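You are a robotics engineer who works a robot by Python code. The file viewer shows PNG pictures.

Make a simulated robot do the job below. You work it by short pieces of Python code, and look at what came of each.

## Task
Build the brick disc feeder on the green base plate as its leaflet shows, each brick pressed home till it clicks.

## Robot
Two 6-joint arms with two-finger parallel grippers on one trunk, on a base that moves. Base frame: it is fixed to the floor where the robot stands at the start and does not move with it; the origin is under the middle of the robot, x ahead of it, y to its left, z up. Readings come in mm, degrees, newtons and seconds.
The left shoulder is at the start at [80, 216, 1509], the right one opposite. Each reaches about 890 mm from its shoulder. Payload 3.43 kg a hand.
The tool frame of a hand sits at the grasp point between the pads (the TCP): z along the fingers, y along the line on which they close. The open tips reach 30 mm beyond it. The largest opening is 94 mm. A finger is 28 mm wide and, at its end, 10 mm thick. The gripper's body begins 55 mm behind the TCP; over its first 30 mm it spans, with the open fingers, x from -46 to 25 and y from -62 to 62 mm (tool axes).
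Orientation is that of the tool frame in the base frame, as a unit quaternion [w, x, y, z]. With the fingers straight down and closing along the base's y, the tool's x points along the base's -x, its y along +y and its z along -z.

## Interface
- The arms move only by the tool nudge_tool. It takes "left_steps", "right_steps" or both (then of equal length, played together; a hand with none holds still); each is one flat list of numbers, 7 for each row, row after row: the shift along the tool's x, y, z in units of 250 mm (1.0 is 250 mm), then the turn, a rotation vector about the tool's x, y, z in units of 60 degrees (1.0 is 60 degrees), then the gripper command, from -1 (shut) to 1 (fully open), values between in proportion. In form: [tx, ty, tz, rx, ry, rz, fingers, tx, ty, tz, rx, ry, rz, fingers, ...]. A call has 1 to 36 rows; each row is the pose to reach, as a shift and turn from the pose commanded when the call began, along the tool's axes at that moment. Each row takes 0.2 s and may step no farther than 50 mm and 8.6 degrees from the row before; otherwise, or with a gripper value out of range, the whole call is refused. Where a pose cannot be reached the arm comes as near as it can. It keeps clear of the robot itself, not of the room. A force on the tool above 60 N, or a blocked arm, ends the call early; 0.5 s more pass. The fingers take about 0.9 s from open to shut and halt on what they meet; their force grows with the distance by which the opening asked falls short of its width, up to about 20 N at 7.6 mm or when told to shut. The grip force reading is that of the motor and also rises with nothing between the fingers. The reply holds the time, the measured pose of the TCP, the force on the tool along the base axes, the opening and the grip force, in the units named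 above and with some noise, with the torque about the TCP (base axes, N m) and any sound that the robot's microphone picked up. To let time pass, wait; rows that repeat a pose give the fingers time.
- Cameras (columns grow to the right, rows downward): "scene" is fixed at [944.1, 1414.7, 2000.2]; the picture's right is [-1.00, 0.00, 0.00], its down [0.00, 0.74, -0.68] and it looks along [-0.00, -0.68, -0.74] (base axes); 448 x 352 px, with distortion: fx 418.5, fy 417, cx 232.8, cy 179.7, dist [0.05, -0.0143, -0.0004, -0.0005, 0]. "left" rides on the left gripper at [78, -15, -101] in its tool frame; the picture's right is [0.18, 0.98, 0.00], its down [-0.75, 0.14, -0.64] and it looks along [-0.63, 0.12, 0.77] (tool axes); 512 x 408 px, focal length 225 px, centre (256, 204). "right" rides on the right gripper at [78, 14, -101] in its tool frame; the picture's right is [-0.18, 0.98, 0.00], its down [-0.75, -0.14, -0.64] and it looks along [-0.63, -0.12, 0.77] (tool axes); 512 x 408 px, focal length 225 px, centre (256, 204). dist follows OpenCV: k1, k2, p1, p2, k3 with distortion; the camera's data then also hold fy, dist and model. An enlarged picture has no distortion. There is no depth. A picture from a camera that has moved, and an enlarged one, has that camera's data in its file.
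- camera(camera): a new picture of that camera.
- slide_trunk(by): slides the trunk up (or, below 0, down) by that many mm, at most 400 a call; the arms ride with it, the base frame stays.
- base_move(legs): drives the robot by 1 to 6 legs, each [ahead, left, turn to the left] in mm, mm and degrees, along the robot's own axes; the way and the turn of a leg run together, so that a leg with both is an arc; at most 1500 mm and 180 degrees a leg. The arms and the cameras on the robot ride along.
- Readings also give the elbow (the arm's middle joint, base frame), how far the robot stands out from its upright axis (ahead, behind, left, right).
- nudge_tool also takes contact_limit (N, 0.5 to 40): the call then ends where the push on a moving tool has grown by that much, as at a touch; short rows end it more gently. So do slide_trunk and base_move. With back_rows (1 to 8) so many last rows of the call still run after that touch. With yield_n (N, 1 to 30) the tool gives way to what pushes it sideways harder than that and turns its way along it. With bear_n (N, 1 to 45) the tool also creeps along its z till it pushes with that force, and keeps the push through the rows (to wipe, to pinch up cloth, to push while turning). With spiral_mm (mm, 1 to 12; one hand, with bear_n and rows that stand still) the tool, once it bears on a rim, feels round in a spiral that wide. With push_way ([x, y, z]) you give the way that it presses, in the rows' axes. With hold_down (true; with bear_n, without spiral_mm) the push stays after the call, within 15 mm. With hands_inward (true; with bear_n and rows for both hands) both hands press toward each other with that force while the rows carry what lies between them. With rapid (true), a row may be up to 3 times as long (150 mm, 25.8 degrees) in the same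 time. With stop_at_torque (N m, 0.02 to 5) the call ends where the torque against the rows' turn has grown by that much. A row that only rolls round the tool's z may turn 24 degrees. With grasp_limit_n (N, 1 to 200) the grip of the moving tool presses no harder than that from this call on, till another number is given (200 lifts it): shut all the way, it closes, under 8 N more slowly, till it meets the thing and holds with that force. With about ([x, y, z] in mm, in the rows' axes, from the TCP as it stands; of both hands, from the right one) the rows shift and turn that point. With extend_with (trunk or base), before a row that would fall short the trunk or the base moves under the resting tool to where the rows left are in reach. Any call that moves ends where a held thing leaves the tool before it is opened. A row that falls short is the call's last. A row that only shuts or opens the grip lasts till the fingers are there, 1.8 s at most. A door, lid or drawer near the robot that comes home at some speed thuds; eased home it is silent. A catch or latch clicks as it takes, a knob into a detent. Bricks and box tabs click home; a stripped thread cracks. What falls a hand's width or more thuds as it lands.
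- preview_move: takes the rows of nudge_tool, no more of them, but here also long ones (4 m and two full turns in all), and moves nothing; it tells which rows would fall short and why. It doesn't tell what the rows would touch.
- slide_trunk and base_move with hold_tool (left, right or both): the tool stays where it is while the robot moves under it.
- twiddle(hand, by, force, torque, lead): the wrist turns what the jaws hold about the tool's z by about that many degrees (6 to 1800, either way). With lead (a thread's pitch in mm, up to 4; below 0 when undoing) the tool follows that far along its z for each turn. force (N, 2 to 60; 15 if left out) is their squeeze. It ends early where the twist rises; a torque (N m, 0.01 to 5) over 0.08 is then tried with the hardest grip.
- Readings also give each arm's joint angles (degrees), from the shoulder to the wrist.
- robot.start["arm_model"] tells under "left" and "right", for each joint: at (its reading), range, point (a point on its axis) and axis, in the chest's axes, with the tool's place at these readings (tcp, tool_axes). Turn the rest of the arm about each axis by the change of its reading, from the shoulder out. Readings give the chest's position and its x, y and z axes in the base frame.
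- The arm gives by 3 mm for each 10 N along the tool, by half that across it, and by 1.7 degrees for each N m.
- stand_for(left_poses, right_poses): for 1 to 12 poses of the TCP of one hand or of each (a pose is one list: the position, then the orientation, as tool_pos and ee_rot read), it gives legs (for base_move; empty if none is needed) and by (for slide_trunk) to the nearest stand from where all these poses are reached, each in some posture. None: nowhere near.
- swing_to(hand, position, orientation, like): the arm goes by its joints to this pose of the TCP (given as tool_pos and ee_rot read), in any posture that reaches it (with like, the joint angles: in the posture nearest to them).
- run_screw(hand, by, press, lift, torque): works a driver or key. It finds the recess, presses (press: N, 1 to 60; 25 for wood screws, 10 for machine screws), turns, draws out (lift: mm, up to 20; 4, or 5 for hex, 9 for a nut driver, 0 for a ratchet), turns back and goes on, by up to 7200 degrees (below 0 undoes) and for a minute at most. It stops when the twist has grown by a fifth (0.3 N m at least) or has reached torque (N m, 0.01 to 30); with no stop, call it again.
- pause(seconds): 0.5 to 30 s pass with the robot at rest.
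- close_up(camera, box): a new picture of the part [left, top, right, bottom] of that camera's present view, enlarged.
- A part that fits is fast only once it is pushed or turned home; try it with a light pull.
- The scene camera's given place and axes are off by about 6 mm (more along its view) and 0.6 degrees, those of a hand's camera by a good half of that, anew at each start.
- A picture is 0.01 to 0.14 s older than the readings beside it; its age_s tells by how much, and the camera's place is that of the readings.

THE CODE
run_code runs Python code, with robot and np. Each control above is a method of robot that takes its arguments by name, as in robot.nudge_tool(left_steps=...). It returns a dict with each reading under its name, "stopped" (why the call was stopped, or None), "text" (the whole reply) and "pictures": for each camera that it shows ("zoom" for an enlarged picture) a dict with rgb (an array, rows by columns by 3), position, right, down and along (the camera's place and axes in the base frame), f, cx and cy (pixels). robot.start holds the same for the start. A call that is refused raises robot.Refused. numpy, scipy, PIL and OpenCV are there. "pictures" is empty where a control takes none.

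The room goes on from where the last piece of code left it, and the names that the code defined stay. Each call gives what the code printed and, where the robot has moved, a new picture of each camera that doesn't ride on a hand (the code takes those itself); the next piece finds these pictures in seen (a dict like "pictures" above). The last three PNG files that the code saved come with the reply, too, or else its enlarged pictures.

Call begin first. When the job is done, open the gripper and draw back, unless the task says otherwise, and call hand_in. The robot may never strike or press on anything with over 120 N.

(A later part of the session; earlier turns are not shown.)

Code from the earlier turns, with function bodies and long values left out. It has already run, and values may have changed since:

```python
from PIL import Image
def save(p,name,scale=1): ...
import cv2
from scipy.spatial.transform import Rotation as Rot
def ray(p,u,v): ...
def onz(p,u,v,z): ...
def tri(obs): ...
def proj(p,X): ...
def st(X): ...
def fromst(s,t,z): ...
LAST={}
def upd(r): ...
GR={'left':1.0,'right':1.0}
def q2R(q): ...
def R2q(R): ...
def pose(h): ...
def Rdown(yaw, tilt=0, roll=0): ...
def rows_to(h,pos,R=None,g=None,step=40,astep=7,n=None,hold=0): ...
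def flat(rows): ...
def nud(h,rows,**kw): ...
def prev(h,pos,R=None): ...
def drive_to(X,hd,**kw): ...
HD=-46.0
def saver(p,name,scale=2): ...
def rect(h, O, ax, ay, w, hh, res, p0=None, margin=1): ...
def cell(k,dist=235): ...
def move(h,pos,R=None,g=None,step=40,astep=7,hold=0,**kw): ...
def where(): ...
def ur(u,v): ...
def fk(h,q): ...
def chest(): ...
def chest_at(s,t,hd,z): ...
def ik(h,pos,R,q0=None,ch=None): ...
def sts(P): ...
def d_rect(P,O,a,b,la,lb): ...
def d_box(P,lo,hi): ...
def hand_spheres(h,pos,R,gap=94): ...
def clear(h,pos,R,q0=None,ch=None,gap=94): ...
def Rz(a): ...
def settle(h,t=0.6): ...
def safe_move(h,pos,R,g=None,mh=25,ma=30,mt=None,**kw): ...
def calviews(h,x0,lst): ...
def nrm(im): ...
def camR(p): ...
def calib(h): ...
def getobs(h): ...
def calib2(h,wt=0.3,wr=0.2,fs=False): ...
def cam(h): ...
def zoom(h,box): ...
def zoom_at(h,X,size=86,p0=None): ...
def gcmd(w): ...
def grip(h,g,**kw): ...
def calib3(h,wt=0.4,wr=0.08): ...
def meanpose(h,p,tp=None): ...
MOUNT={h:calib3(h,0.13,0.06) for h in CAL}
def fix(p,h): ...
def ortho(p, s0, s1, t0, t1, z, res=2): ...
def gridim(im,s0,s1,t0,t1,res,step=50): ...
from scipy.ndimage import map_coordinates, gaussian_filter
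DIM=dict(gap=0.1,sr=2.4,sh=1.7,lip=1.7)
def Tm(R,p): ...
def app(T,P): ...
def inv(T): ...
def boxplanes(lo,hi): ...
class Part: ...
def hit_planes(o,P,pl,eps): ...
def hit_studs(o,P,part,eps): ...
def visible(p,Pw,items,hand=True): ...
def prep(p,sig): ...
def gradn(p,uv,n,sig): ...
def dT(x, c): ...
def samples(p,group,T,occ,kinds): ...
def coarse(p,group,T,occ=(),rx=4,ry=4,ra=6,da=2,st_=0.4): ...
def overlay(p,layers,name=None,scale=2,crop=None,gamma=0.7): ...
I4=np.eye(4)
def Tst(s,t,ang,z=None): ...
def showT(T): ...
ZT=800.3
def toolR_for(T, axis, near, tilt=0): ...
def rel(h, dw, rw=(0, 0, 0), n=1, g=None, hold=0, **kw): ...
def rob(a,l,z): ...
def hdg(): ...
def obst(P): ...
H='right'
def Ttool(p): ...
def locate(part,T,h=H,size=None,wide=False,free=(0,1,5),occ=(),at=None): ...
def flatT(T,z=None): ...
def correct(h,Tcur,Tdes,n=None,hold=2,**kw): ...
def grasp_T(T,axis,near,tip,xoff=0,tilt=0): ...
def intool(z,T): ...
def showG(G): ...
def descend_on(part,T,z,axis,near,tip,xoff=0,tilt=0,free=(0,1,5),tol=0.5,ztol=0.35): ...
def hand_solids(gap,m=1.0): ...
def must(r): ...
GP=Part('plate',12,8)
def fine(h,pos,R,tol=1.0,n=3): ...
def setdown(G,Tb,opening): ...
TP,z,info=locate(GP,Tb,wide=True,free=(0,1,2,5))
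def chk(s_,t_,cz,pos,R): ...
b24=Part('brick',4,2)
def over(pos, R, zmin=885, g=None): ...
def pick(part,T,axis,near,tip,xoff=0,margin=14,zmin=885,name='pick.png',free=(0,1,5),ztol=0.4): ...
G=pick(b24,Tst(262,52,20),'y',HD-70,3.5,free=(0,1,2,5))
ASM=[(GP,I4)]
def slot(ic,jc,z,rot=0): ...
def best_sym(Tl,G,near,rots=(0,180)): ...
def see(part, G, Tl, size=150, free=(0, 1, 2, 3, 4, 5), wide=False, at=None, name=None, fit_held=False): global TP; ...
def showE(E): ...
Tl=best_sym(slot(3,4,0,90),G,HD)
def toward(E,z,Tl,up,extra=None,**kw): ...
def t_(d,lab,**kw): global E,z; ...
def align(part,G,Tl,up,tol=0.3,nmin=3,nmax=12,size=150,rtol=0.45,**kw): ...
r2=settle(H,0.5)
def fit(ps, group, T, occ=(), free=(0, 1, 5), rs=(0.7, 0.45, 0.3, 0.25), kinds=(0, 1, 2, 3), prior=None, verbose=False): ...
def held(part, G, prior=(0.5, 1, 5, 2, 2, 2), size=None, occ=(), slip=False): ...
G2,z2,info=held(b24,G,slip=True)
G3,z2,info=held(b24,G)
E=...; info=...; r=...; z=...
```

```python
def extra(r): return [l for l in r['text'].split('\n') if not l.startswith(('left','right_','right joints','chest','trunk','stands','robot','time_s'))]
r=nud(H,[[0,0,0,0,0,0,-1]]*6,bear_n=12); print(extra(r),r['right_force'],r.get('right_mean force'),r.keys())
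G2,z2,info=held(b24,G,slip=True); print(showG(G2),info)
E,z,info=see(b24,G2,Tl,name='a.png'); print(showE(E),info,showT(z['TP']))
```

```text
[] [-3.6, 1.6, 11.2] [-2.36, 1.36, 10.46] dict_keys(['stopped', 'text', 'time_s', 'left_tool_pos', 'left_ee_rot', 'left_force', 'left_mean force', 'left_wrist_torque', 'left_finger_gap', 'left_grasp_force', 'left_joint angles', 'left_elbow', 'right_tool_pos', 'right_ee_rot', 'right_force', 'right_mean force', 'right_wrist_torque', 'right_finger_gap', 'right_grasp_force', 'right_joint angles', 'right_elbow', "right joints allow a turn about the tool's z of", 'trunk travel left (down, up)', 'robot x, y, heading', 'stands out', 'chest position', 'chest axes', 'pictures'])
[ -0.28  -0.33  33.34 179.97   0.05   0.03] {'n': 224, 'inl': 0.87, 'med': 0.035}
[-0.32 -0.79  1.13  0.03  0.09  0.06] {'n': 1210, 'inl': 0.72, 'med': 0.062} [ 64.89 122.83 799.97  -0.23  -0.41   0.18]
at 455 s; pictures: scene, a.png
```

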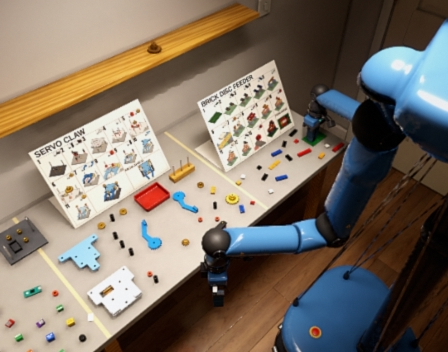

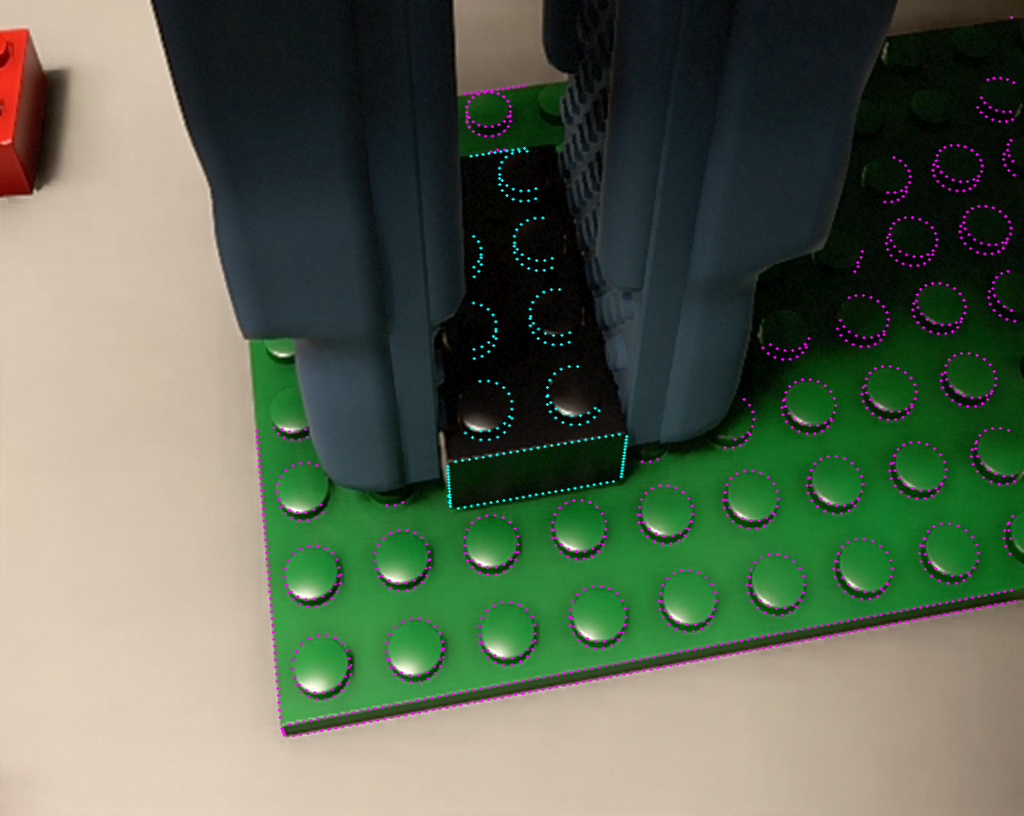

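```python
def nud(h,rows,quiet=False,**kw):
    r=upd(robot.nudge_tool(**{h+'_steps':flat(rows)},**kw)); GR[h]=rows[-1][6]
    ex=[l for l in extra(r) if 'as much as was asked' not in l]
    if ex: print('>>',ex)
    return r
def land(part,G,Tl,tol=0.3,tries=8,size=150,up=2.8,**kw):
    for k in range(tries):
        E,z,info=see(part,G,Tl,size,**kw)
        r=rel(H,[0,0,-(E[2,3]+1.5)],n=int((E[2,3]+1.5)/0.35),contact_limit=2); r2=settle(H,0.5)
        E,z,info=see(part,G,Tl,size,**kw); e=showE(E); print('touch',k,e,info['inl'],r2[H+'_mean force'])
        if np.hypot(e[0],e[1])<tol: return E,z,True
        rel(H,[0,0,up-e[2]+0.3*max(0,r2[H+'_mean force'][2])],n=2,hold=1)
        rel(H,(z['TP']@Tl)[:3,:3]@np.array([-e[0],-e[1],0])*0.6,n=1,hold=2)
    return E,z,False
rel(H,[0,0,6],n=4,hold=3)
E,z=align(b24,G,Tl,2.8,tol=0.45,nmin=2)
E,z,ok=land(b24,G,Tl)
Image.fromarray(np.zeros((8,8,3),np.uint8)).save('x.png')
```

```text
aligned after 3 [-0.17 -0.25  2.92  0.11 -0.01  0.14] 0.72
touch 0 [-0.35  0.08  1.06  0.04 -0.02  0.14] 0.72 [0.03, -0.11, 0.87]
touch 1 [-1.73 -0.23  1.13  0.16 -0.04  0.19] 0.71 [-0.04, -0.18, 1.0]
touch 2 [ 1.35  0.52  1.09  0.08 -0.02  0.17] 0.74 [0.06, 0.3, 0.44]
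touch 3 [-0.02  0.73  1.09  0.04  0.1   0.08] 0.71 [0.01, -0.13, 0.45]
touch 4 [ 0.35 -0.05  0.75  0.08 -0.02  0.25] 0.71 [0.31, -0.09, 1.11]
touch 5 [ 0.34 -0.06  0.78  0.13 -0.02  0.24] 0.73 [-0.27, 0.03, 0.05]
touch 6 [ 0.35 -0.04  0.78  0.11 -0.02  0.24] 0.73 [0.16, 0.19, -0.05]
touch 7 [ 0.35 -0.06  0.76  0.06 -0.03  0.22] 0.72 [-0.14, 0.14, -0.19]
at 491 s; pictures: scene, x.png
```

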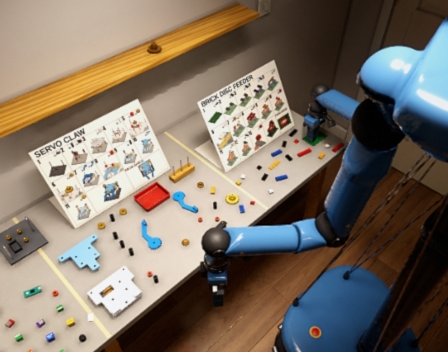

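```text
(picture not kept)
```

```python
print(showT(z['TP']))
def press(n,rows=6,**kw):
    r=nud(H,[[0,0,0,0,0,0,GR[H]]]*rows,bear_n=n,**kw); print('press',n,r['right_force'],r.get('right_mean force'),'z',r['right_tool_pos'][2]); return r
r=rel(H,[0,0,-4],n=10,contact_limit=2)
for n in (10,20):
    r=press(n)
    G2,z2,info=held(b24,G,slip=True); 
    E,z,info=see(b24,G2,Tl,name='a.png'); print(showG(G2),showE(E),showT(z['TP']))
    if extra(r): break
```

```text
[ 64.18 122.34 800.51  -0.35  -0.23   0.05]
press 10 [-2.3, 0.9, 9.6] [-1.68, 0.88, 8.75] z 837.3
[  -0.3    -0.31   33.35 -179.96    0.03    0.  ] [ 0.33 -0.04  0.7  -0.05 -0.01  0.2 ] [ 64.68 121.41 799.5   -0.35  -0.38   0.07]
press 20 [-3.4, 2.9, 20.9] [-3.34, 2.86, 18.58] z 837.2
[ -0.3   -0.33  33.36 180.     0.04   0.  ] [ 0.34 -0.05  0.58 -0.13 -0.06  0.16] [ 64.98 122.09 799.72  -0.39  -0.41   0.11]
at 496 s; pictures: scene, a.png
```

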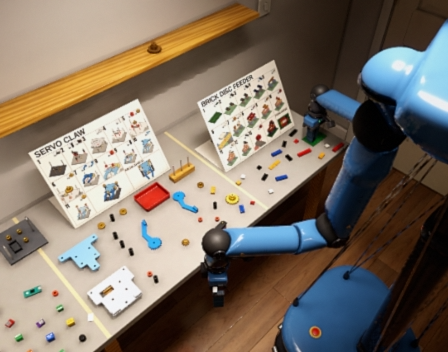

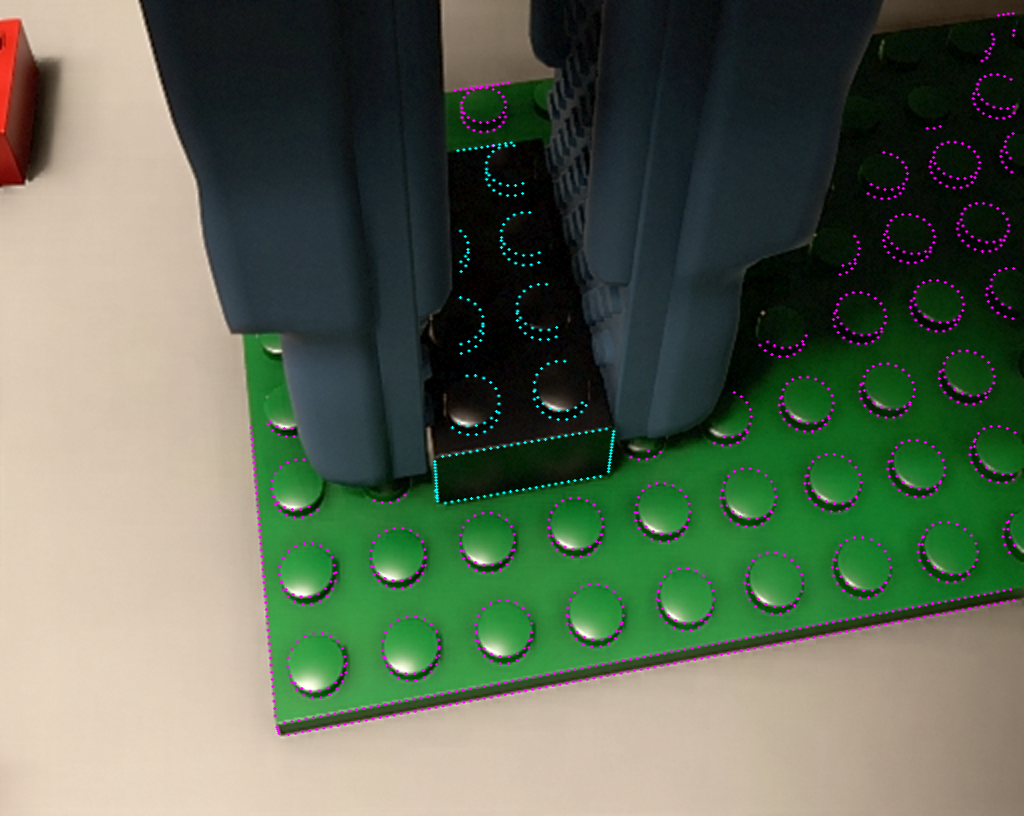

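```python
for n in (27,34,41):
    r=press(n)
    G2,z2,info=held(b24,G2,slip=True); 
    E,z,info=see(b24,G2,Tl,name='a.png'); print(showG(G2),showE(E),showT(z['TP']))
    if extra(r) or G2[2,3]<G[2,3]-0.7: break
```

```text
>> ['heard: click']
press 27 [-3.1, 3.7, 26.4] [-4.05, 3.14, 24.51] z 835.0
[ -0.27  -0.37  32.73 179.93  -0.07  -0.06] [ 0.49 -0.08 -0.72 -0.25 -0.21  0.07] [ 65.51 122.04 799.56  -0.33  -0.27   0.17]
at 497 s; pictures: scene, a.png
```

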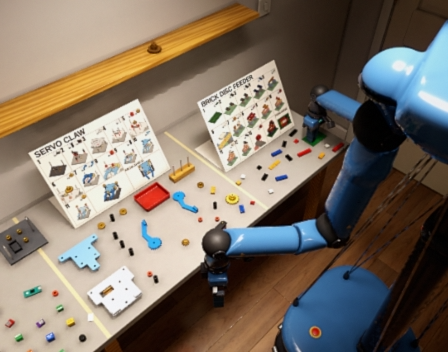

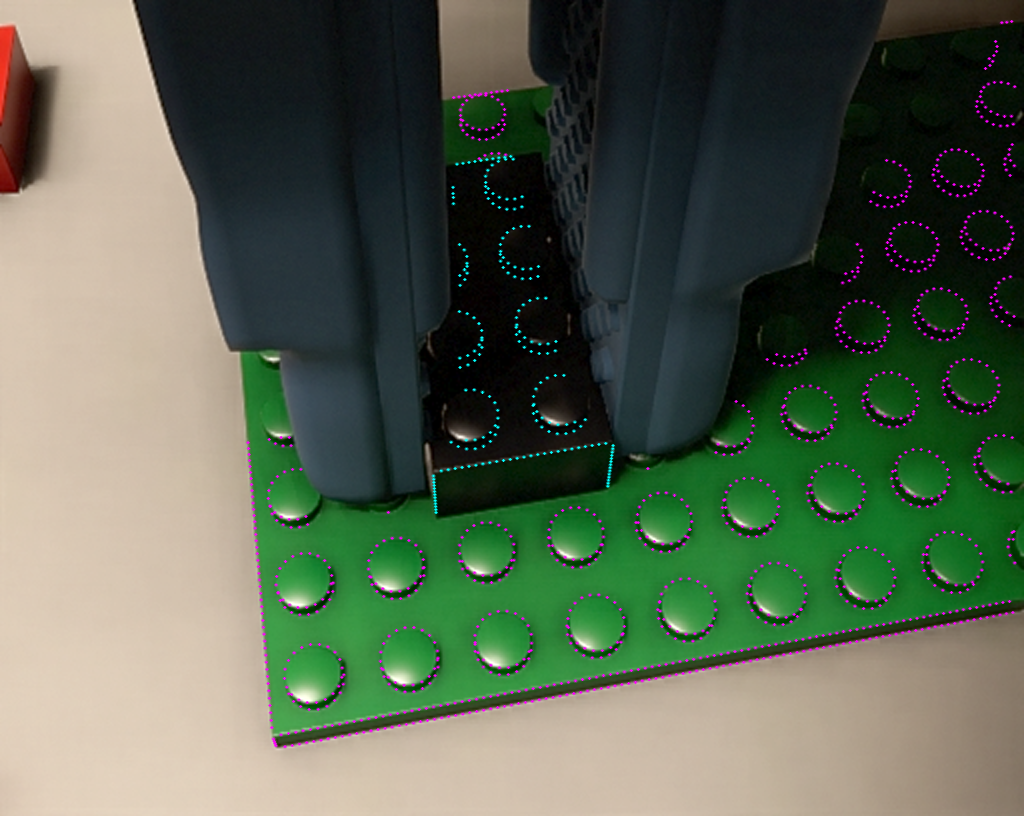

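```python
r=settle(H,0.5); print(r['right_mean force'],r['right_tool_pos'])
def unload():
    for i in range(4):
        f=np.array(settle(H,0.5)[H+'_mean force'])
        if f[2]<2.5: break
        rel(H,[0.1*f[0],0.1*f[1],0.27*(f[2]-1)],n=3,hold=1)
    return f
print(unload())
grip(H,gcmd(24)); rel(H,[0,0,22],n=4,hold=3)
ASM.append((b24,Tl))
def prep(p,sig):
    c=p.setdefault('_g2',{})
    if sig not in c:
        I=p['rgb'].astype(np.float32)
        c[sig]=(np.stack([gaussian_filter(I[...,k],sig,order=(0,1)) for k in range(3)],-1)*sig,np.stack([gaussian_filter(I[...,k],sig,order=(1,0)) for k in range(3)],-1)*sig,
                np.stack([0.5/np.sqrt(gaussian_filter(I[...,k],3)+4) for k in range(3)],-1))
    return c[sig]
def _rm(im,uv):
    sh=uv.shape[:-1]; m=uv.reshape(-1,2).astype(np.float32); N_=len(m); W=2000; m=np.r_[m,np.zeros(((-N_)%W,2),np.float32)].reshape(-1,W,2)
    return cv2.remap(im,m,None,cv2.INTER_LINEAR).reshape(-1,3)[:N_].reshape(*sh,3)
def gradn(p,uv,n,sig):
    gx,gy,w=prep(p,sig); W=_rm(w,uv)
    if n.shape[1]==1: W=W[:,W.shape[1]//2][:,None]   # a profile: one weight for all of it
    return np.linalg.norm((_rm(gx,uv)*n[...,:1]+_rm(gy,uv)*n[...,1:])*W,axis=-1)
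grip(H,gcmd(60)); settle(H)
E,z,info=see(None,None,Tl,size=140); zc=z
for sh,sr,gp in((1.7,2.4,0.1),(1.6,2.4,0.1),(1.8,2.4,0.1),(1.9,2.4,0.1),(1.8,2.35,0.1),(1.8,2.45,0.1),(1.8,2.4,0.05),(1.8,2.4,0.2)):
    DIM.update(sh=sh,sr=sr,gap=gp); g_=Part('plate',12,8); k_=Part('brick',4,2)
    T1,i1=fit(zc,[(g_,I4)],zc['TP'],[(k_,zc['TP']@Tl)],free=range(6)); T2,i2=fit(zc,[(k_,I4)],T1@Tl,[(g_,T1)],free=(0,1,2,5))
    print(sh,sr,gp,showT(T1),i1,showE(inv(T1@Tl)@T2),i2)
DIM.update(sh=1.7,sr=2.4,gap=0.1)
overlay(zc,[([(a,zc['TP']@b) for a,b in ASM],(255,0,255))],'a.png')
```

```text
[-3.56, 3.38, 24.92] [593.1, 70.9, 835.0]
[0.37 0.61 4.62]
1.7 2.4 0.1 [ 66.07 121.19 800.67  -0.47  -0.39  -0.08] {'n': 2176, 'inl': 0.69, 'med': 0.067} [ 0.04 -0.11 -0.19  0.    0.   -0.22] {'n': 442, 'inl': 0.67, 'med': 0.054}
1.6 2.4 0.1 [ 66.07 121.18 800.7   -0.45  -0.29  -0.08] {'n': 2179, 'inl': 0.67, 'med': 0.069} [ 0.07 -0.08 -0.26  0.    0.   -0.22] {'n': 442, 'inl': 0.68, 'med': 0.053}
1.8 2.4 0.1 [ 66.07 121.21 800.6   -0.47  -0.4   -0.05] {'n': 2176, 'inl': 0.68, 'med': 0.066} [ 0.04 -0.11 -0.15  0.   -0.   -0.23] {'n': 442, 'inl': 0.67, 'med': 0.056}
1.9 2.4 0.1 [ 66.08 121.24 800.5   -0.47  -0.38   0.01] {'n': 2182, 'inl': 0.67, 'med': 0.068} [ 0.07 -0.12 -0.14  0.   -0.   -0.26] {'n': 442, 'inl': 0.65, 'med': 0.059}
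1.8 2.35 0.1 [ 66.08 121.24 800.46  -0.45  -0.33   0.07] {'n': 2185, 'inl': 0.74, 'med': 0.057} [ 0.08 -0.11 -0.12 -0.   -0.   -0.21] {'n': 442, 'inl': 0.68, 'med': 0.052}
1.8 2.45 0.1 [ 66.06 121.15 800.79  -0.48  -0.4   -0.21] {'n': 2173, 'inl': 0.63, 'med': 0.071} [-0.01 -0.09 -0.18  0.   -0.   -0.26] {'n': 442, 'inl': 0.64, 'med': 0.061}
1.8 2.4 0.05 [ 66.04 121.31 800.4   -0.49  -0.5    0.05] {'n': 2181, 'inl': 0.67, 'med': 0.069} [ 0.23 -0.17 -0.46  0.   -0.   -0.21] {'n': 442, 'inl': 0.67, 'med': 0.056}
1.8 2.4 0.2 [ 66.14 121.05 800.92  -0.44  -0.24  -0.12] {'n': 2178, 'inl': 0.66, 'med': 0.066} [-0.01 -0.03 -0.03  0.    0.   -0.07] {'n': 515, 'inl': 0.58, 'med': 0.068}
at 507 s; pictures: scene, a.png
```

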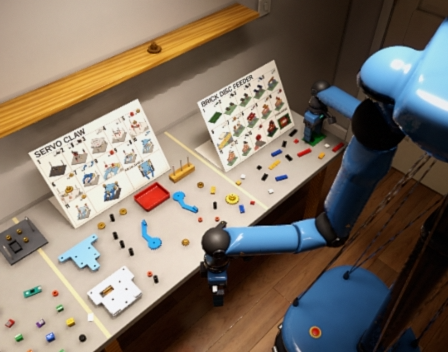

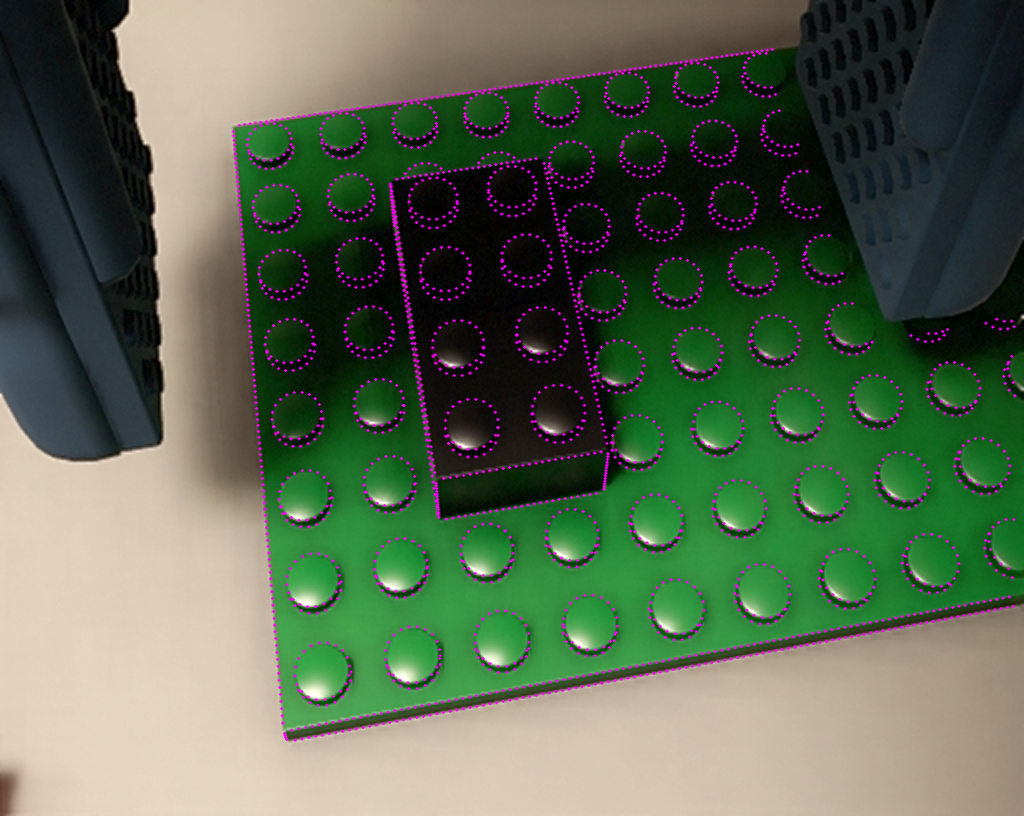

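```python
DIM.update(sh=1.8,sr=2.34,gap=0.1)
GP=Part('plate',12,8); b24=Part('brick',4,2); b26=Part('brick',6,2); b8=Part('brick',8,2); b22=Part('brick',2,2); p28=Part('plate',8,2); t23=Part('tile',3,2); s23=Part('slope',3,2); s22=Part('slope',2,2)
ASM=[(GP,I4),(b24,Tl)]
def see(part,G,Tl,size=150,wide=False,at=None,name=None,tilt=8):
    global TP
    p0=cam(H); X=app(TP@Tl,[0,0,0]) if at is None else at
    z=zoom_at(H,X+p0['toolR']@[6,0,0],size,p0); occ=[(part,Ttool(z)@G)] if part is not None else []
    T=coarse(z,ASM,TP,occ,rx=3.2,ry=3.2,ra=3 if wide else 0.6,da=0.6)
    T,info=fit(z,ASM,T,occ,free=(0,1,2,5)); T,info=fit(z,ASM,T,occ,free=range(6),rs=(0.35,0.28,0.25),prior=(0,0,0,tilt*3,tilt*3,0))
    z['TP']=T; z['G']=G
    if info['inl']>0.3: TP=flatT(T,T[2,3])
    lay=[([(a,T@b) for a,b in ASM],(255,0,255))]+([(occ,(0,255,255))] if occ else [])
    if name: overlay(z,lay,name)
    return (inv(T@Tl)@Ttool(z)@G if occ else None),z,info
def rayerr(E,z,Tl,h=1.45):
    c=app(inv(z['TP']@Tl),z['position']); v=E[:3,3]+[0,0,5]-c
    return (E[:3,3]+v*(h-E[2,3])/v[2])[:2]
def land(part,G,Tl,tries=8,size=150,up=4.0,tol=0.3):
    for k in range(tries):
        E,z=align(part,G,Tl,up,tol=tol,nmin=0,nmax=16,size=size); hv=showE(E)[:3]
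        upd(robot.slide_trunk(by=-float(np.clip(E[2,3]-1.0,1,3.4)))); f=settle(H,0.5)[H+'_mean force']
        for j in range(4):
            if f[2]>1.2: break
            upd(robot.slide_trunk(by=-0.8)); f=settle(H,0.5)[H+'_mean force']
        E,z,info=see(part,G,Tl,size); e=rayerr(E,z,Tl); print(' touch',k,showE(E),'ray',e.round(2),info['inl'],f)
        if np.linalg.norm(e)<0.27 and E[2,3]<2.3: return E,z,True
        upd(robot.slide_trunk(by=float(np.clip(up-E[2,3]+0.3*max(0,f[2]),1,6)))); settle(H,0.5)
    return E,z,False
def align(part,G,Tl,up,tol=0.3,nmin=3,nmax=12,size=150,rtol=0.45,**kw):
    E,z,info=see(part,G,Tl,size,**kw); k=0
    while True:
        e=showE(E)
        if info['inl']<0.3: see(part,G,Tl,size,name='bad.png'); raise Exception('poor fit of the build')
        if k>=nmin and np.hypot(e[0],e[1])<tol and abs(e[2]-up)<0.7 and np.abs(e[3:]).max()<rtol: break
        if k>=nmax: print('align: no luck'); break
        gain=1.0 if np.hypot(e[0],e[1])>1.8 else max(0.3,0.7/(1+0.5*k))
        Tc=Ttool(z); Td=z['TP']@Tl@Tm(np.eye(3),[0,0,up])@inv(z['G'])
        pc=app(Tc,z['G'][:3,3]); pd=app(Td,z['G'][:3,3]); rv=Rot.from_matrix(Td[:3,:3]@Tc[:3,:3].T).as_rotvec()*(0.9 if np.abs(e[3:]).max()>0.5 else 0.4)
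        d=(pd-pc)*[gain,gain,1.0 if abs(e[2]-up)>1.5 else 0.5]+(Rot.from_rotvec(rv).as_matrix()-np.eye(3))@(Tc[:3,3]-pc)
        r=rel(H,d,np.degrees(rv),n=int(max(1,np.ceil(np.linalg.norm(d)/3))),hold=3); k+=1
        if np.linalg.norm(r[H+'_mean force'])>2.5: print('align: touching',r[H+'_mean force'],e)
        E,z,info=see(part,G,Tl,size,**kw)
    print('aligned after',k,showE(E),info['inl']); return E,z
def unload():
    for i in range(7):
        f=np.array(settle(H,0.5)[H+'_mean force'])
        if f[2]<3: break
        rel(H,[0.1*f[0],0.1*f[1],0.3*(f[2]-1)],n=3,hold=1)
    return f
def hover(part,G,Tl,up=14,zmin=None,size=150,name='hover.png'):
    top=max(app(TP@b,[0,0,a.h])[2] for a,b in ASM)
    D=TP@Tl@inv(G); over(D[:3,3]+[0,0,up],D[:3,:3],zmin=max(885,top+55) if zmin is None else zmin)
    E,z,info=see(part,G,Tl,size,wide=True,name=name); print('hover',showE(E),info); return E,z
def home(part,G,Tl,forces=(27,32),size=150,name='home.png'):
    ok=False
    for n in forces:
        r=press(n); ok=any('click' in l for l in extra(r))
        G,z2,info=held(part,G,slip=True)
        E,z,info=see(part,G,Tl,size,name=name); print('  G',showG(G),'E',showE(E),'ray0',rayerr(E,z,Tl,0).round(2))
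        if ok: break
    return ok,G
def release(part,Tl,opening,lift=25):
    print('unload',unload()); grip(H,gcmd(opening)); rel(H,[0,0,lift],n=6,hold=2); ASM.append((part,Tl))
G=pick(b24,Tst(241,117,81),'y',HD,3.8,free=(0,1,2,5))
Tl=best_sym(slot(9,4,0,90),G,HD)
hover(b24,G,Tl)
E,z,ok=land(b24,G,Tl); print(ok)
```

```text
found [241.88 115.08 800.3   78.     0.     0.  ] 0.77
12 [  -0.11   -0.63   46.92 -179.86   -0.08   -0.06] 0.8 [0.57, 0.33, -0.46]
2.5 [  -0.71    0.63   35.52 -179.82   -0.14   -0.03] 0.83 [0.06, -0.11, -0.27]
0 [  0.53   0.41  32.9  179.86   0.09   0.11] 0.85 [0.19, 0.07, -0.03]
0 [  0.71   0.34  34.61 179.84   0.14   0.11] 0.8 [-0.09, -0.26, 0.02]
0 [  -0.18   -0.3    34.08 -179.68   -0.35   -0.05] 0.81 [-0.24, 0.3, 0.0]
gap 15.2 19.6 [-0.6, 0.8, 0.0]
held [ -0.15  -0.45  33.6  179.74  -0.59  -0.51] 0.8 15.1
hover [ 1.17 -0.5  15.08 -0.26  0.31 -0.29] {'n': 1655, 'inl': 0.65, 'med': 0.065}
aligned after 8 [-0.09  0.11  3.86  0.11  0.06  0.2 ] 0.67
 touch 0 [ 0.05  0.29  0.8   0.09 -0.09  0.19] ray [-0.31  0.34] 0.68 [-0.22, 0.32, 3.21]
aligned after 15 [ 0.14  0.13  3.76  0.12  0.18 -0.29] 0.67
 touch 1 [ 0.15  0.26  0.84  0.1   0.07 -0.31] ray [-0.19  0.31] 0.68 [-0.62, 0.46, 2.91]
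align: no luck
aligned after 16 [ 0.02  0.7   4.46  0.23  0.27 -0.18] 0.67
 touch 2 [ 0.46  0.77  0.91  0.15  0.32 -0.21] ray [0.17 0.82] 0.69 [-0.81, 0.47, 2.79]
aligned after 1 [ 0.23  0.05  3.88 -0.02  0.1   0.17] 0.67
 touch 3 [ 0.58  0.15  0.91 -0.15  0.03  0.15] ray [0.28 0.2 ] 0.68 [-0.36, 0.58, 3.03]
aligned after 10 [ 0.2  -0.16  3.84  0.19 -0.16 -0.18] 0.65
 touch 4 [ 0.55 -0.26  0.39  0.23 -0.16 -0.25] ray [-0.05 -0.16] 0.68 [-0.23, 0.58, 3.22]
True
at 589 s; pictures: scene, pick.png, hover.png
```

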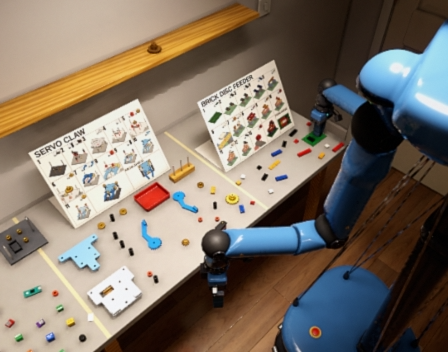

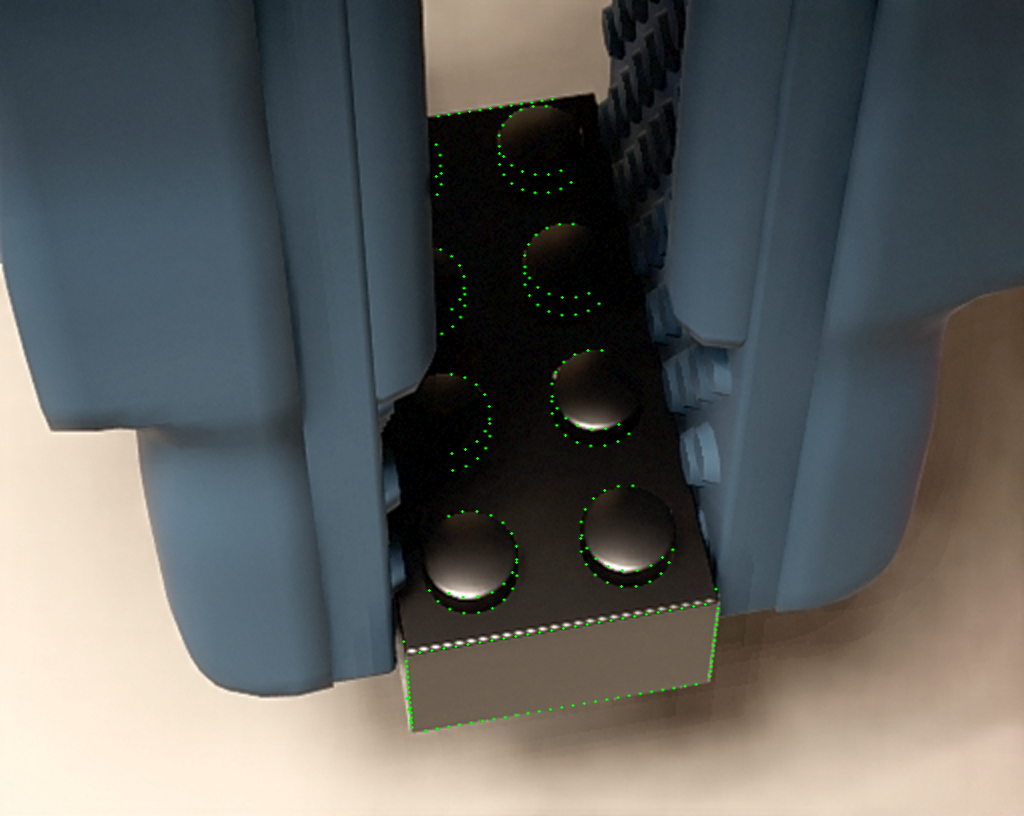

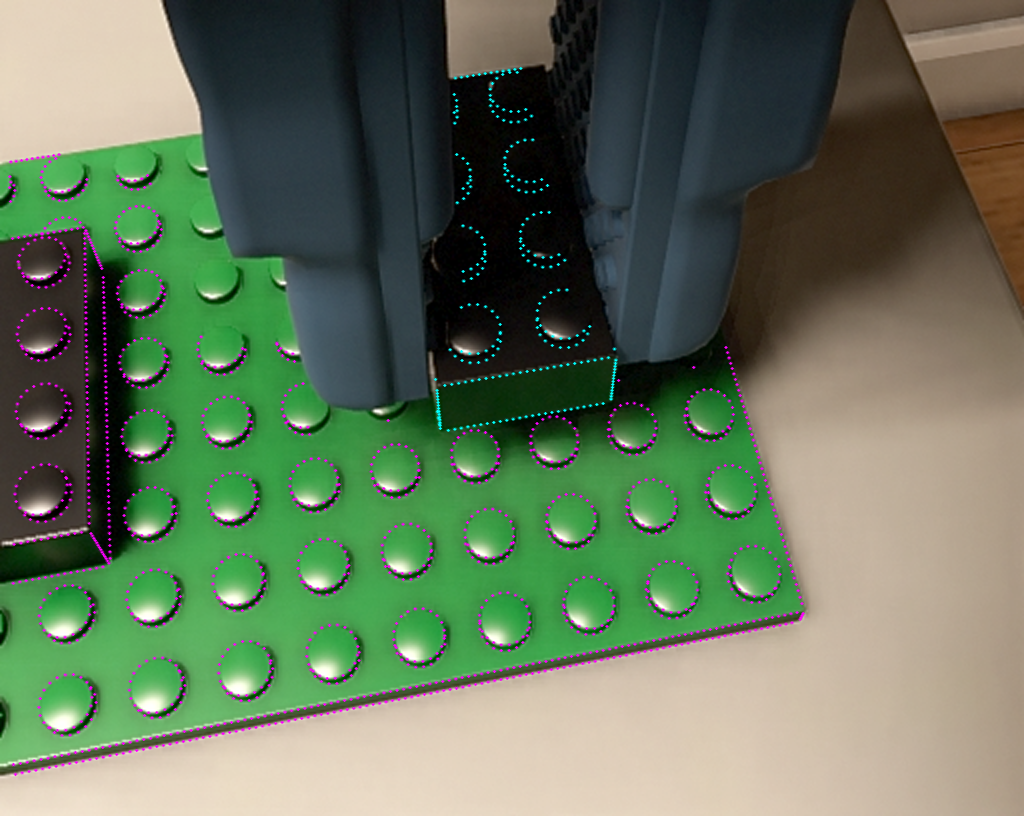

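```python
ok,G2=home(b24,G,Tl)
if ok: release(b24,Tl,24)
```

```text
press 27 [-4.9, 3.7, 26.0] [-3.1, 2.86, 20.96] z 834.8
  G [ -0.1   -0.42  32.89 179.87  -0.45  -0.54] E [ 0.66 -0.23 -0.96  0.03 -0.18 -0.15] ray0 [ 0.11 -0.14]
>> ['heard: click']
press 32 [-4.4, 5.7, 32.2] [-4.95, 5.6, 31.06] z 834.6
  G [ -0.07  -0.41  32.71 179.88  -0.58  -0.54] E [ 0.64 -0.21 -0.99 -0.06 -0.35 -0.12] ray0 [ 0.08 -0.11]
unload [-0.15 -0.78  2.69]
at 601 s; pictures: scene, home.png
```

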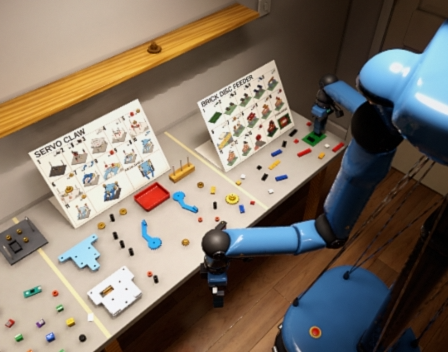

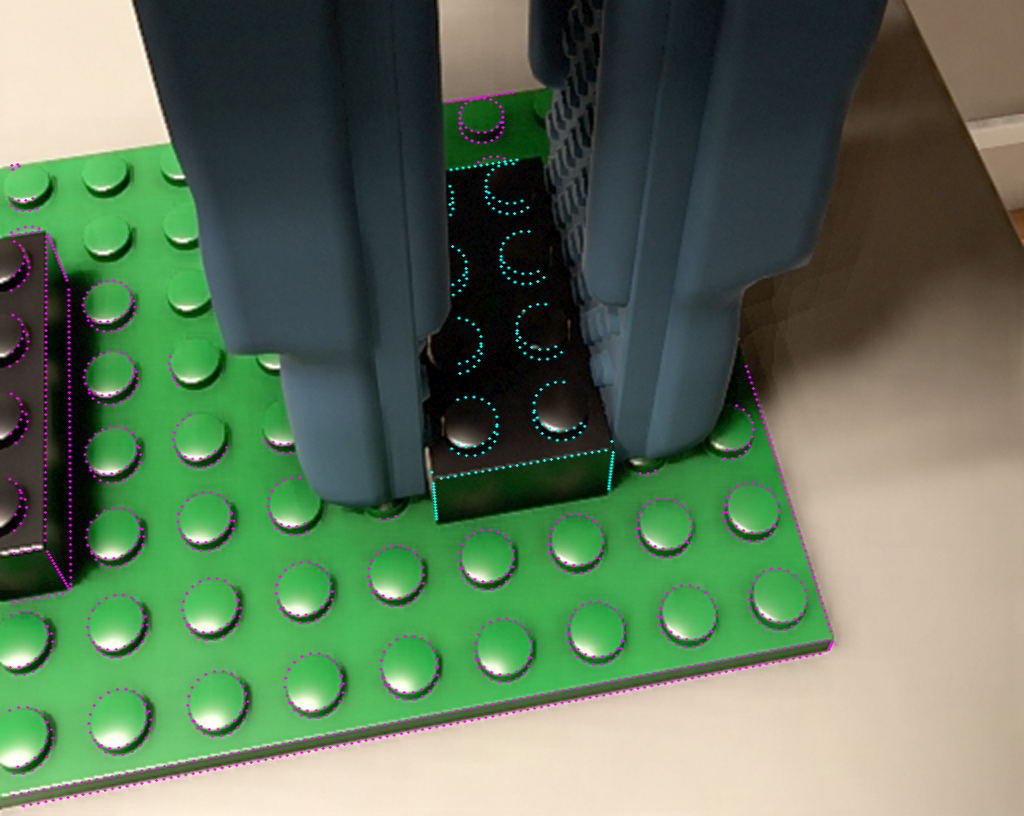

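```python
def alongray(G,dz):
    v=G[:3,3]+[0,0,-5]-MOUNT[H][1]; G=G.copy(); G[:3,3]+=v*dz/v[2]; return G
def land(part,G,Tl,tries=8,size=150,up=4.2,tol=0.3,bias=(0,0)):
    G0=G
    for k in range(tries):
        E,z=align(part,G,Tl@Tm(np.eye(3),[bias[0],bias[1],0]),up,tol=tol,nmin=0,nmax=16,size=size)
        upd(robot.slide_trunk(by=-float(np.clip(E[2,3]-1.2,1,3.4)))); f=settle(H,0.5)[H+'_mean force']
        for j in range(6):
            if f[2]>1.5: break
            upd(robot.slide_trunk(by=-0.8)); f=settle(H,0.5)[H+'_mean force']
        E,z,info=see(part,G,Tl,size); e=rayerr(E,z,Tl,1.38); print(' touch',k,showE(E),'ray',e.round(2),info['inl'],f)
        if np.linalg.norm(e)<0.22 and E[2,3]<2.6: return alongray(G,E[2,3]-1.38),True
        if abs(E[2,3]-1.8)<1.3: G=alongray(G,E[2,3]-1.8)
        else: print('odd touch height'); see(part,G,Tl,size,name='bad.png'); upd(robot.slide_trunk(by=3)); return G,False
        upd(robot.slide_trunk(by=float(np.clip(up-1.8+0.3*max(0,f[2]),1,3.4)))); settle(H,0.5)
    return G,False
def put(part,G,Tl,opening,forces=(27,32),size=150,dz=-0.8,lift=25):
    global GH
    G=alongray(G,dz); GH=G
    hover(part,G,Tl,size=size,name=None)
    G,ok=land(part,G,Tl,size=size); GH=G
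    if not ok: print('not landed'); return False
    ok,GH=home(part,G,Tl,forces,size)
    if ok: release(part,Tl,opening,lift)
    return ok
G=pick(b24,Tst(191,184,30),'y',HD-60,5,free=(0,1,2,5),name=None)
Tl=best_sym(slot(3,4,9.6,90),G,HD)
put(b24,G,Tl,24)
```

```text
unsafe at 0.5 {'err': np.float64(0.0), 'q': array([ -6.,  29.,   0.,  57.,   0., -87.,  65.]), 'hand': {'leaf': 12, 'strut': 71, 'leaf2': 431, 'pins': 291, 'shelf': 247, 'wall': 358}, 'arm': {'leaf': 113, 'strut': 116, 'leaf2': 483, 'pins': 351, 'shelf': 247, 'wall': 375, 'table': 224}} 44
Traceback (most recent call last):
  File "code69", line 27, in <module>
    G=pick(b24,Tst(191,184,30),'y',HD-60,5,free=(0,1,2,5),name=None)
  File "code55", line 16, in pick
    D=grasp_T(T,axis,near,32,xoff); over(D[:3,3],D[:3,:3],zmin,g=gcmd(min(94,w+margin+10)))
                                    ~~~~^^^^^^^^^^^^^^^^^^^^^^^^^^^^^^^^^^^^^^^^^^^^^^^^^^^
  File "code55", line 12, in over
    if zt-pos[2]>2: must(safe_move(H,pos,R,mh=15,mt=0,step=25))
                    ~~~~^^^^^^^^^^^^^^^^^^^^^^^^^^^^^^^^^^^^^^^
  File "code42", line 9, in must
    if r is None or r['stopped']: raise Exception('move failed')
                                  ^^^^^^^^^^^^^^^^^^^^^^^^^^^^^^
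Exception: move failed
at 604 s; pictures: scene
```

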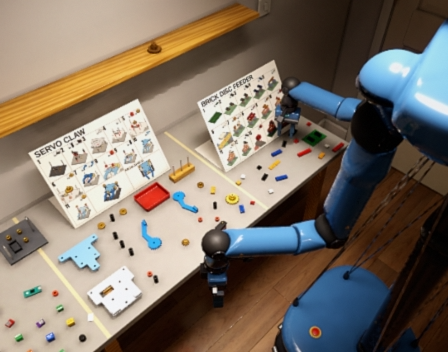

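```python
def obst(P):
    Q=sts(P); b=np.array([0,0.5,0.866]); a=np.array([1.,0,0])
    return dict(leaf=d_rect(Q,np.array([60,229,800.]),a,b,430,303),
      strut=d_rect(Q,np.array([148,414,800.]),a,np.array([0,-0.45,0.893]),260,200),
      leaf2=d_rect(Q,np.array([625,400,800.]),a,b,440,303),
      pins=d_box(Q,[530,300,800],[665,385,885]),
      shelf=d_box(Q,[35,470,1180],[1700,620,1235]),wall=615-Q[:,1],table=d_box(Q,[-20,-10,740],[2600,600,ZT]))
def safe_move(h,pos,R,g=None,mh=25,ma=30,mt=None,**kw):
    p0,R0=pose(h); rv=Rot.from_matrix(R0.T@R).as_rotvec(); q=None
    gap=max(LAST[h+'_finger_gap'],0 if g is None else (g+1)*47)
    n=int(max(2,np.linalg.norm(pos-p0)/40,np.degrees(np.linalg.norm(rv))/15))
    for k in np.linspace(0,1,n+1)[1:]:
        c=clear(h,p0+(pos-p0)*k,R0@Rot.from_rotvec(rv*k).as_matrix(),q0=q,gap=gap); q=c['q']
        tb=c['hand'].pop('table')
        if c['err']>2 or min(c['hand'].values())<mh or min(c['arm'].values())<ma or tb<(mh if mt is None else mt):
            print('unsafe at',round(k,2),c,tb); return None
    return move(h,pos,R,g,**kw)
print(clear(H,fromst(191,184,835),Rdown(HD-60),gap=30)['hand'])
G=pick(b24,Tst(191,184,30),'y',HD-60,5,free=(0,1,2,5),name=None)
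Tl=best_sym(slot(3,4,9.6,90),G,HD)
put(b24,G,Tl,24)
```

```text
{'leaf': 18, 'strut': 79, 'leaf2': 435, 'pins': 283, 'shelf': 263, 'wall': 359, 'table': 5}
found [192.15 182.97 800.3   29.36   0.     0.  ] 0.75
12 [  0.1    0.05  47.08 179.85   0.16   0.26] 0.85 [0.08, 0.17, -0.32]
2.5 [  -0.75   -0.77   37.43 -179.84    0.13   -0.01] 0.81 [0.23, -0.06, 0.24]
0 [  -0.34    0.23   34.9  -179.8     0.11    0.04] 0.83 [-0.25, 0.06, 0.06]
gap 14.8 19.7 [-0.1, 0.6, -0.2]
held [  0.61  -0.39  34.73 179.68  -0.52  -0.27] 0.88 14.8
hover [ 0.53  0.35 12.85  0.09  0.16 -0.25] {'n': 2036, 'inl': 0.63, 'med': 0.068}
aligned after 3 [ 0.15 -0.19  4.16 -0.26 -0.16  0.24] 0.65
 touch 0 [ 0.09 -0.    1.33 -0.24 -0.14 -0.19] ray [0.06 0.01] 0.67 [0.0, 0.03, 1.77]
press 27 [-4.3, 0.4, 25.8] [-2.97, 1.41, 19.61] z 845.8
  G [  1.1   -0.39  32.45 179.87  -0.3   -0.33] E [ 0.39 -0.06  0.5  -0.57 -0.21 -0.11] ray0 [ 0.67 -0.11]
>> ['heard: click']
press 32 [-5.9, 1.2, 32.1] [-5.42, 1.74, 30.55] z 844.5
  G [  1.07  -0.4   32.36 179.85  -0.34  -0.37] E [ 0.4  -0.07 -0.55 -0.55 -0.33 -0.09] ray0 [ 0.09 -0.02]
unload [ 0.11 -0.02  0.99]
at 632 s; pictures: scene, home.png
```

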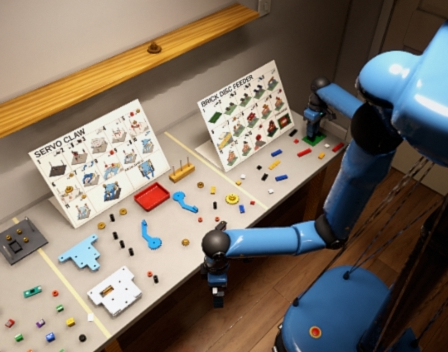

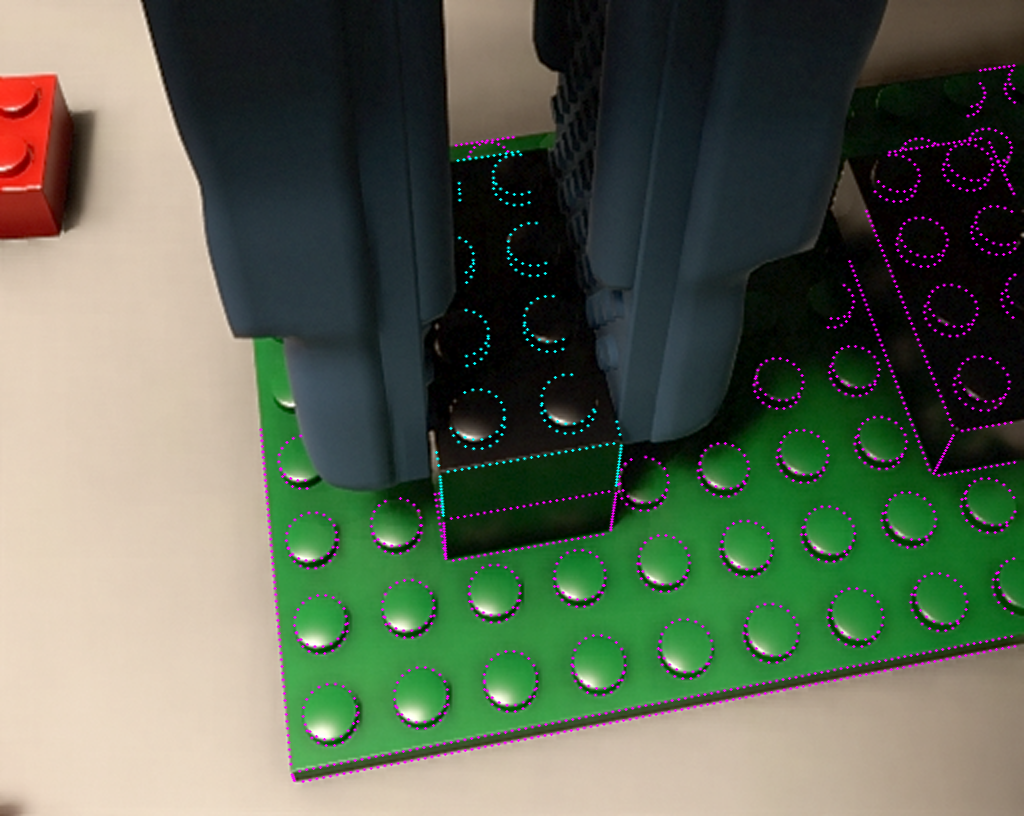

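```python
G=pick(b24,Tst(394,111,17),'y',HD-70,4,free=(0,1,2,5),name=None)
Tl=best_sym(slot(9,4,9.6,90),G,HD)
put(b24,G,Tl,24,forces=(32,36))
```

```text
found [394.14 109.39 800.3   17.97   0.     0.  ] 0.84
12 [   1.59    0.3    46.88 -179.42   -0.24    0.01] 0.86 [0.12, 0.2, -0.35]
2.5 [  0.35   0.74  35.52 179.84   0.11  -0.17] 0.87 [0.2, 0.13, -0.46]
0 [ -0.75  -1.11  34.39 179.74   0.07  -0.15] 0.88 [0.2, -0.15, -0.07]
0 [  -0.78    0.63   34.01 -179.73    0.31    0.33] 0.88 [-0.03, -0.02, 0.07]
gap 14.8 19.9 [0.4, 0.2, 0.0]
held [  -0.35   -0.18   34.19 -179.96    0.35    0.24] 0.82 14.8
hover [ 2.98  2.85 13.06  0.25  0.05 -0.05] {'n': 2111, 'inl': 0.63, 'med': 0.066}
aligned after 8 [-0.23 -0.18  3.7  -0.31  0.01 -0.08] 0.61
 touch 0 [-0.37  0.07  1.99 -0.27 -0.02 -0.  ] ray [-0.01 -0.  ] 0.63 [-0.44, 0.01, 3.19]
>> ['heard: click']
press 32 [-4.7, 2.9, 31.9] [-3.08, 2.28, 22.23] z 843.9
  G [  -0.23   -0.29   32.23 -179.94    0.25    0.1 ] E [ 0.3  -0.18 -0.5  -0.01 -0.3   0.01] ray0 [ 0.   -0.13]
unload [ 0.2  -0.92  2.74]
at 669 s; pictures: scene, home.png
```

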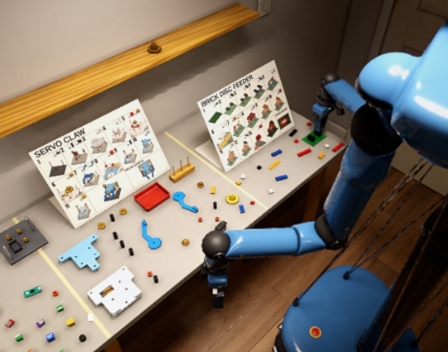

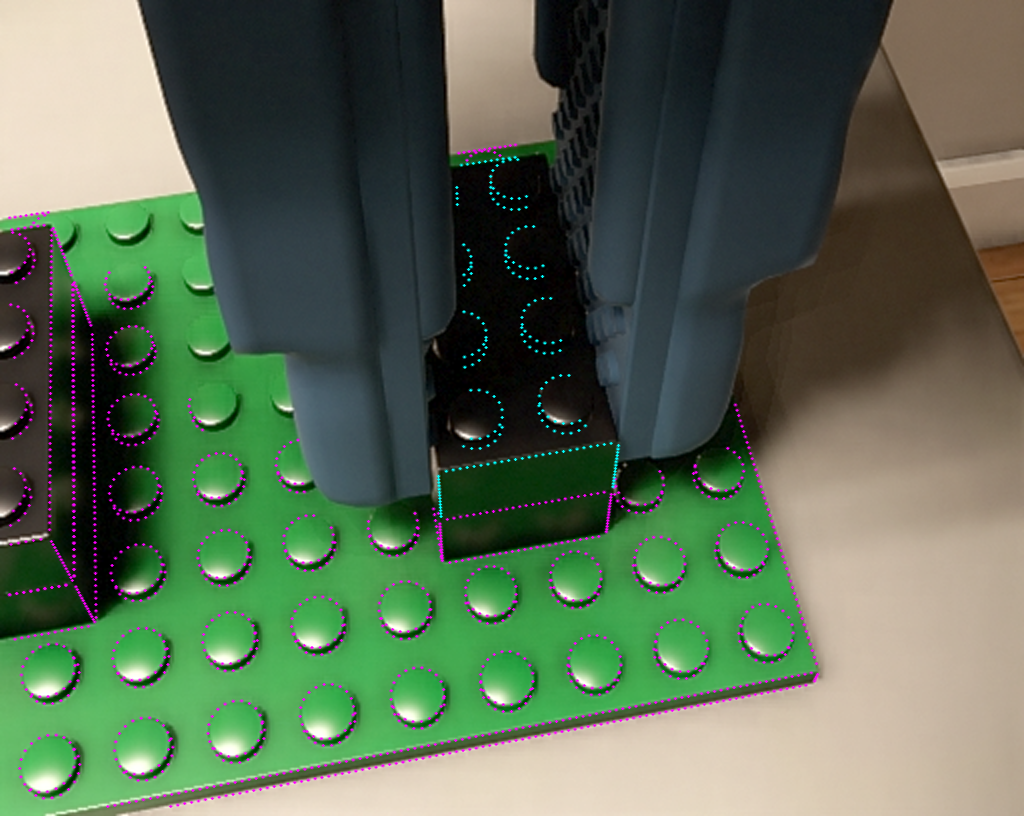

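```python
G=pick(b26,Tst(258,170,-9),'y',HD-90,3.5,free=(0,1,2,5),name=None)
Tl=best_sym(slot(3,4,19.2,90),G,HD)
put(b26,G,Tl,24,forces=(32,36),dz=-0.4,size=160)
```

```text
found [257.93 168.99 800.3  -10.46   0.     0.  ] 0.55
12 [  -1.     -0.51   48.43 -179.97   -0.28    0.24] 0.87 [0.03, -0.11, -0.28]
2.5 [   0.63   -0.47   35.64 -179.96    0.06   -0.15] 0.83 [0.05, -0.26, 0.06]
0 [  0.83   0.74  34.27 180.     0.08  -0.17] 0.82 [-0.2, 0.11, -0.08]
0 [  -0.87   -0.43   33.04 -180.     -0.16    0.29] 0.83 [0.39, 0.08, 0.26]
0 [   0.28    0.29   33.37 -179.97    0.11   -0.17] 0.82 [-0.24, -0.17, 0.27]
gap 15.2 19.7 [0.5, 0.8, 1.1]
held [  -0.12   -0.26   33.43 -179.9    -0.31    0.26] 0.86 15.1
hover [-0.51  1.53 14.91 -0.29  0.24  0.09] {'n': 2371, 'inl': 0.53, 'med': 0.082}
aligned after 5 [ 0.19 -0.12  4.57  0.1  -0.13  0.08] 0.58
 touch 0 [ 0.17  0.14  1.16  0.06 -0.15  0.13] ray [0.05 0.16] 0.57 [-0.33, 0.35, 3.27]
>> ['heard: click']
press 32 [-5.6, 4.0, 30.7] [-3.45, 2.92, 22.9] z 855.0
  G [   0.24   -0.23   32.09 -179.93   -0.05    0.13] E [ 0.27  0.11 -0.31 -0.19 -0.13  0.08] ray0 [0.09 0.14]
unload [0.81 0.28 2.87]
at 706 s; pictures: scene, home.png
```

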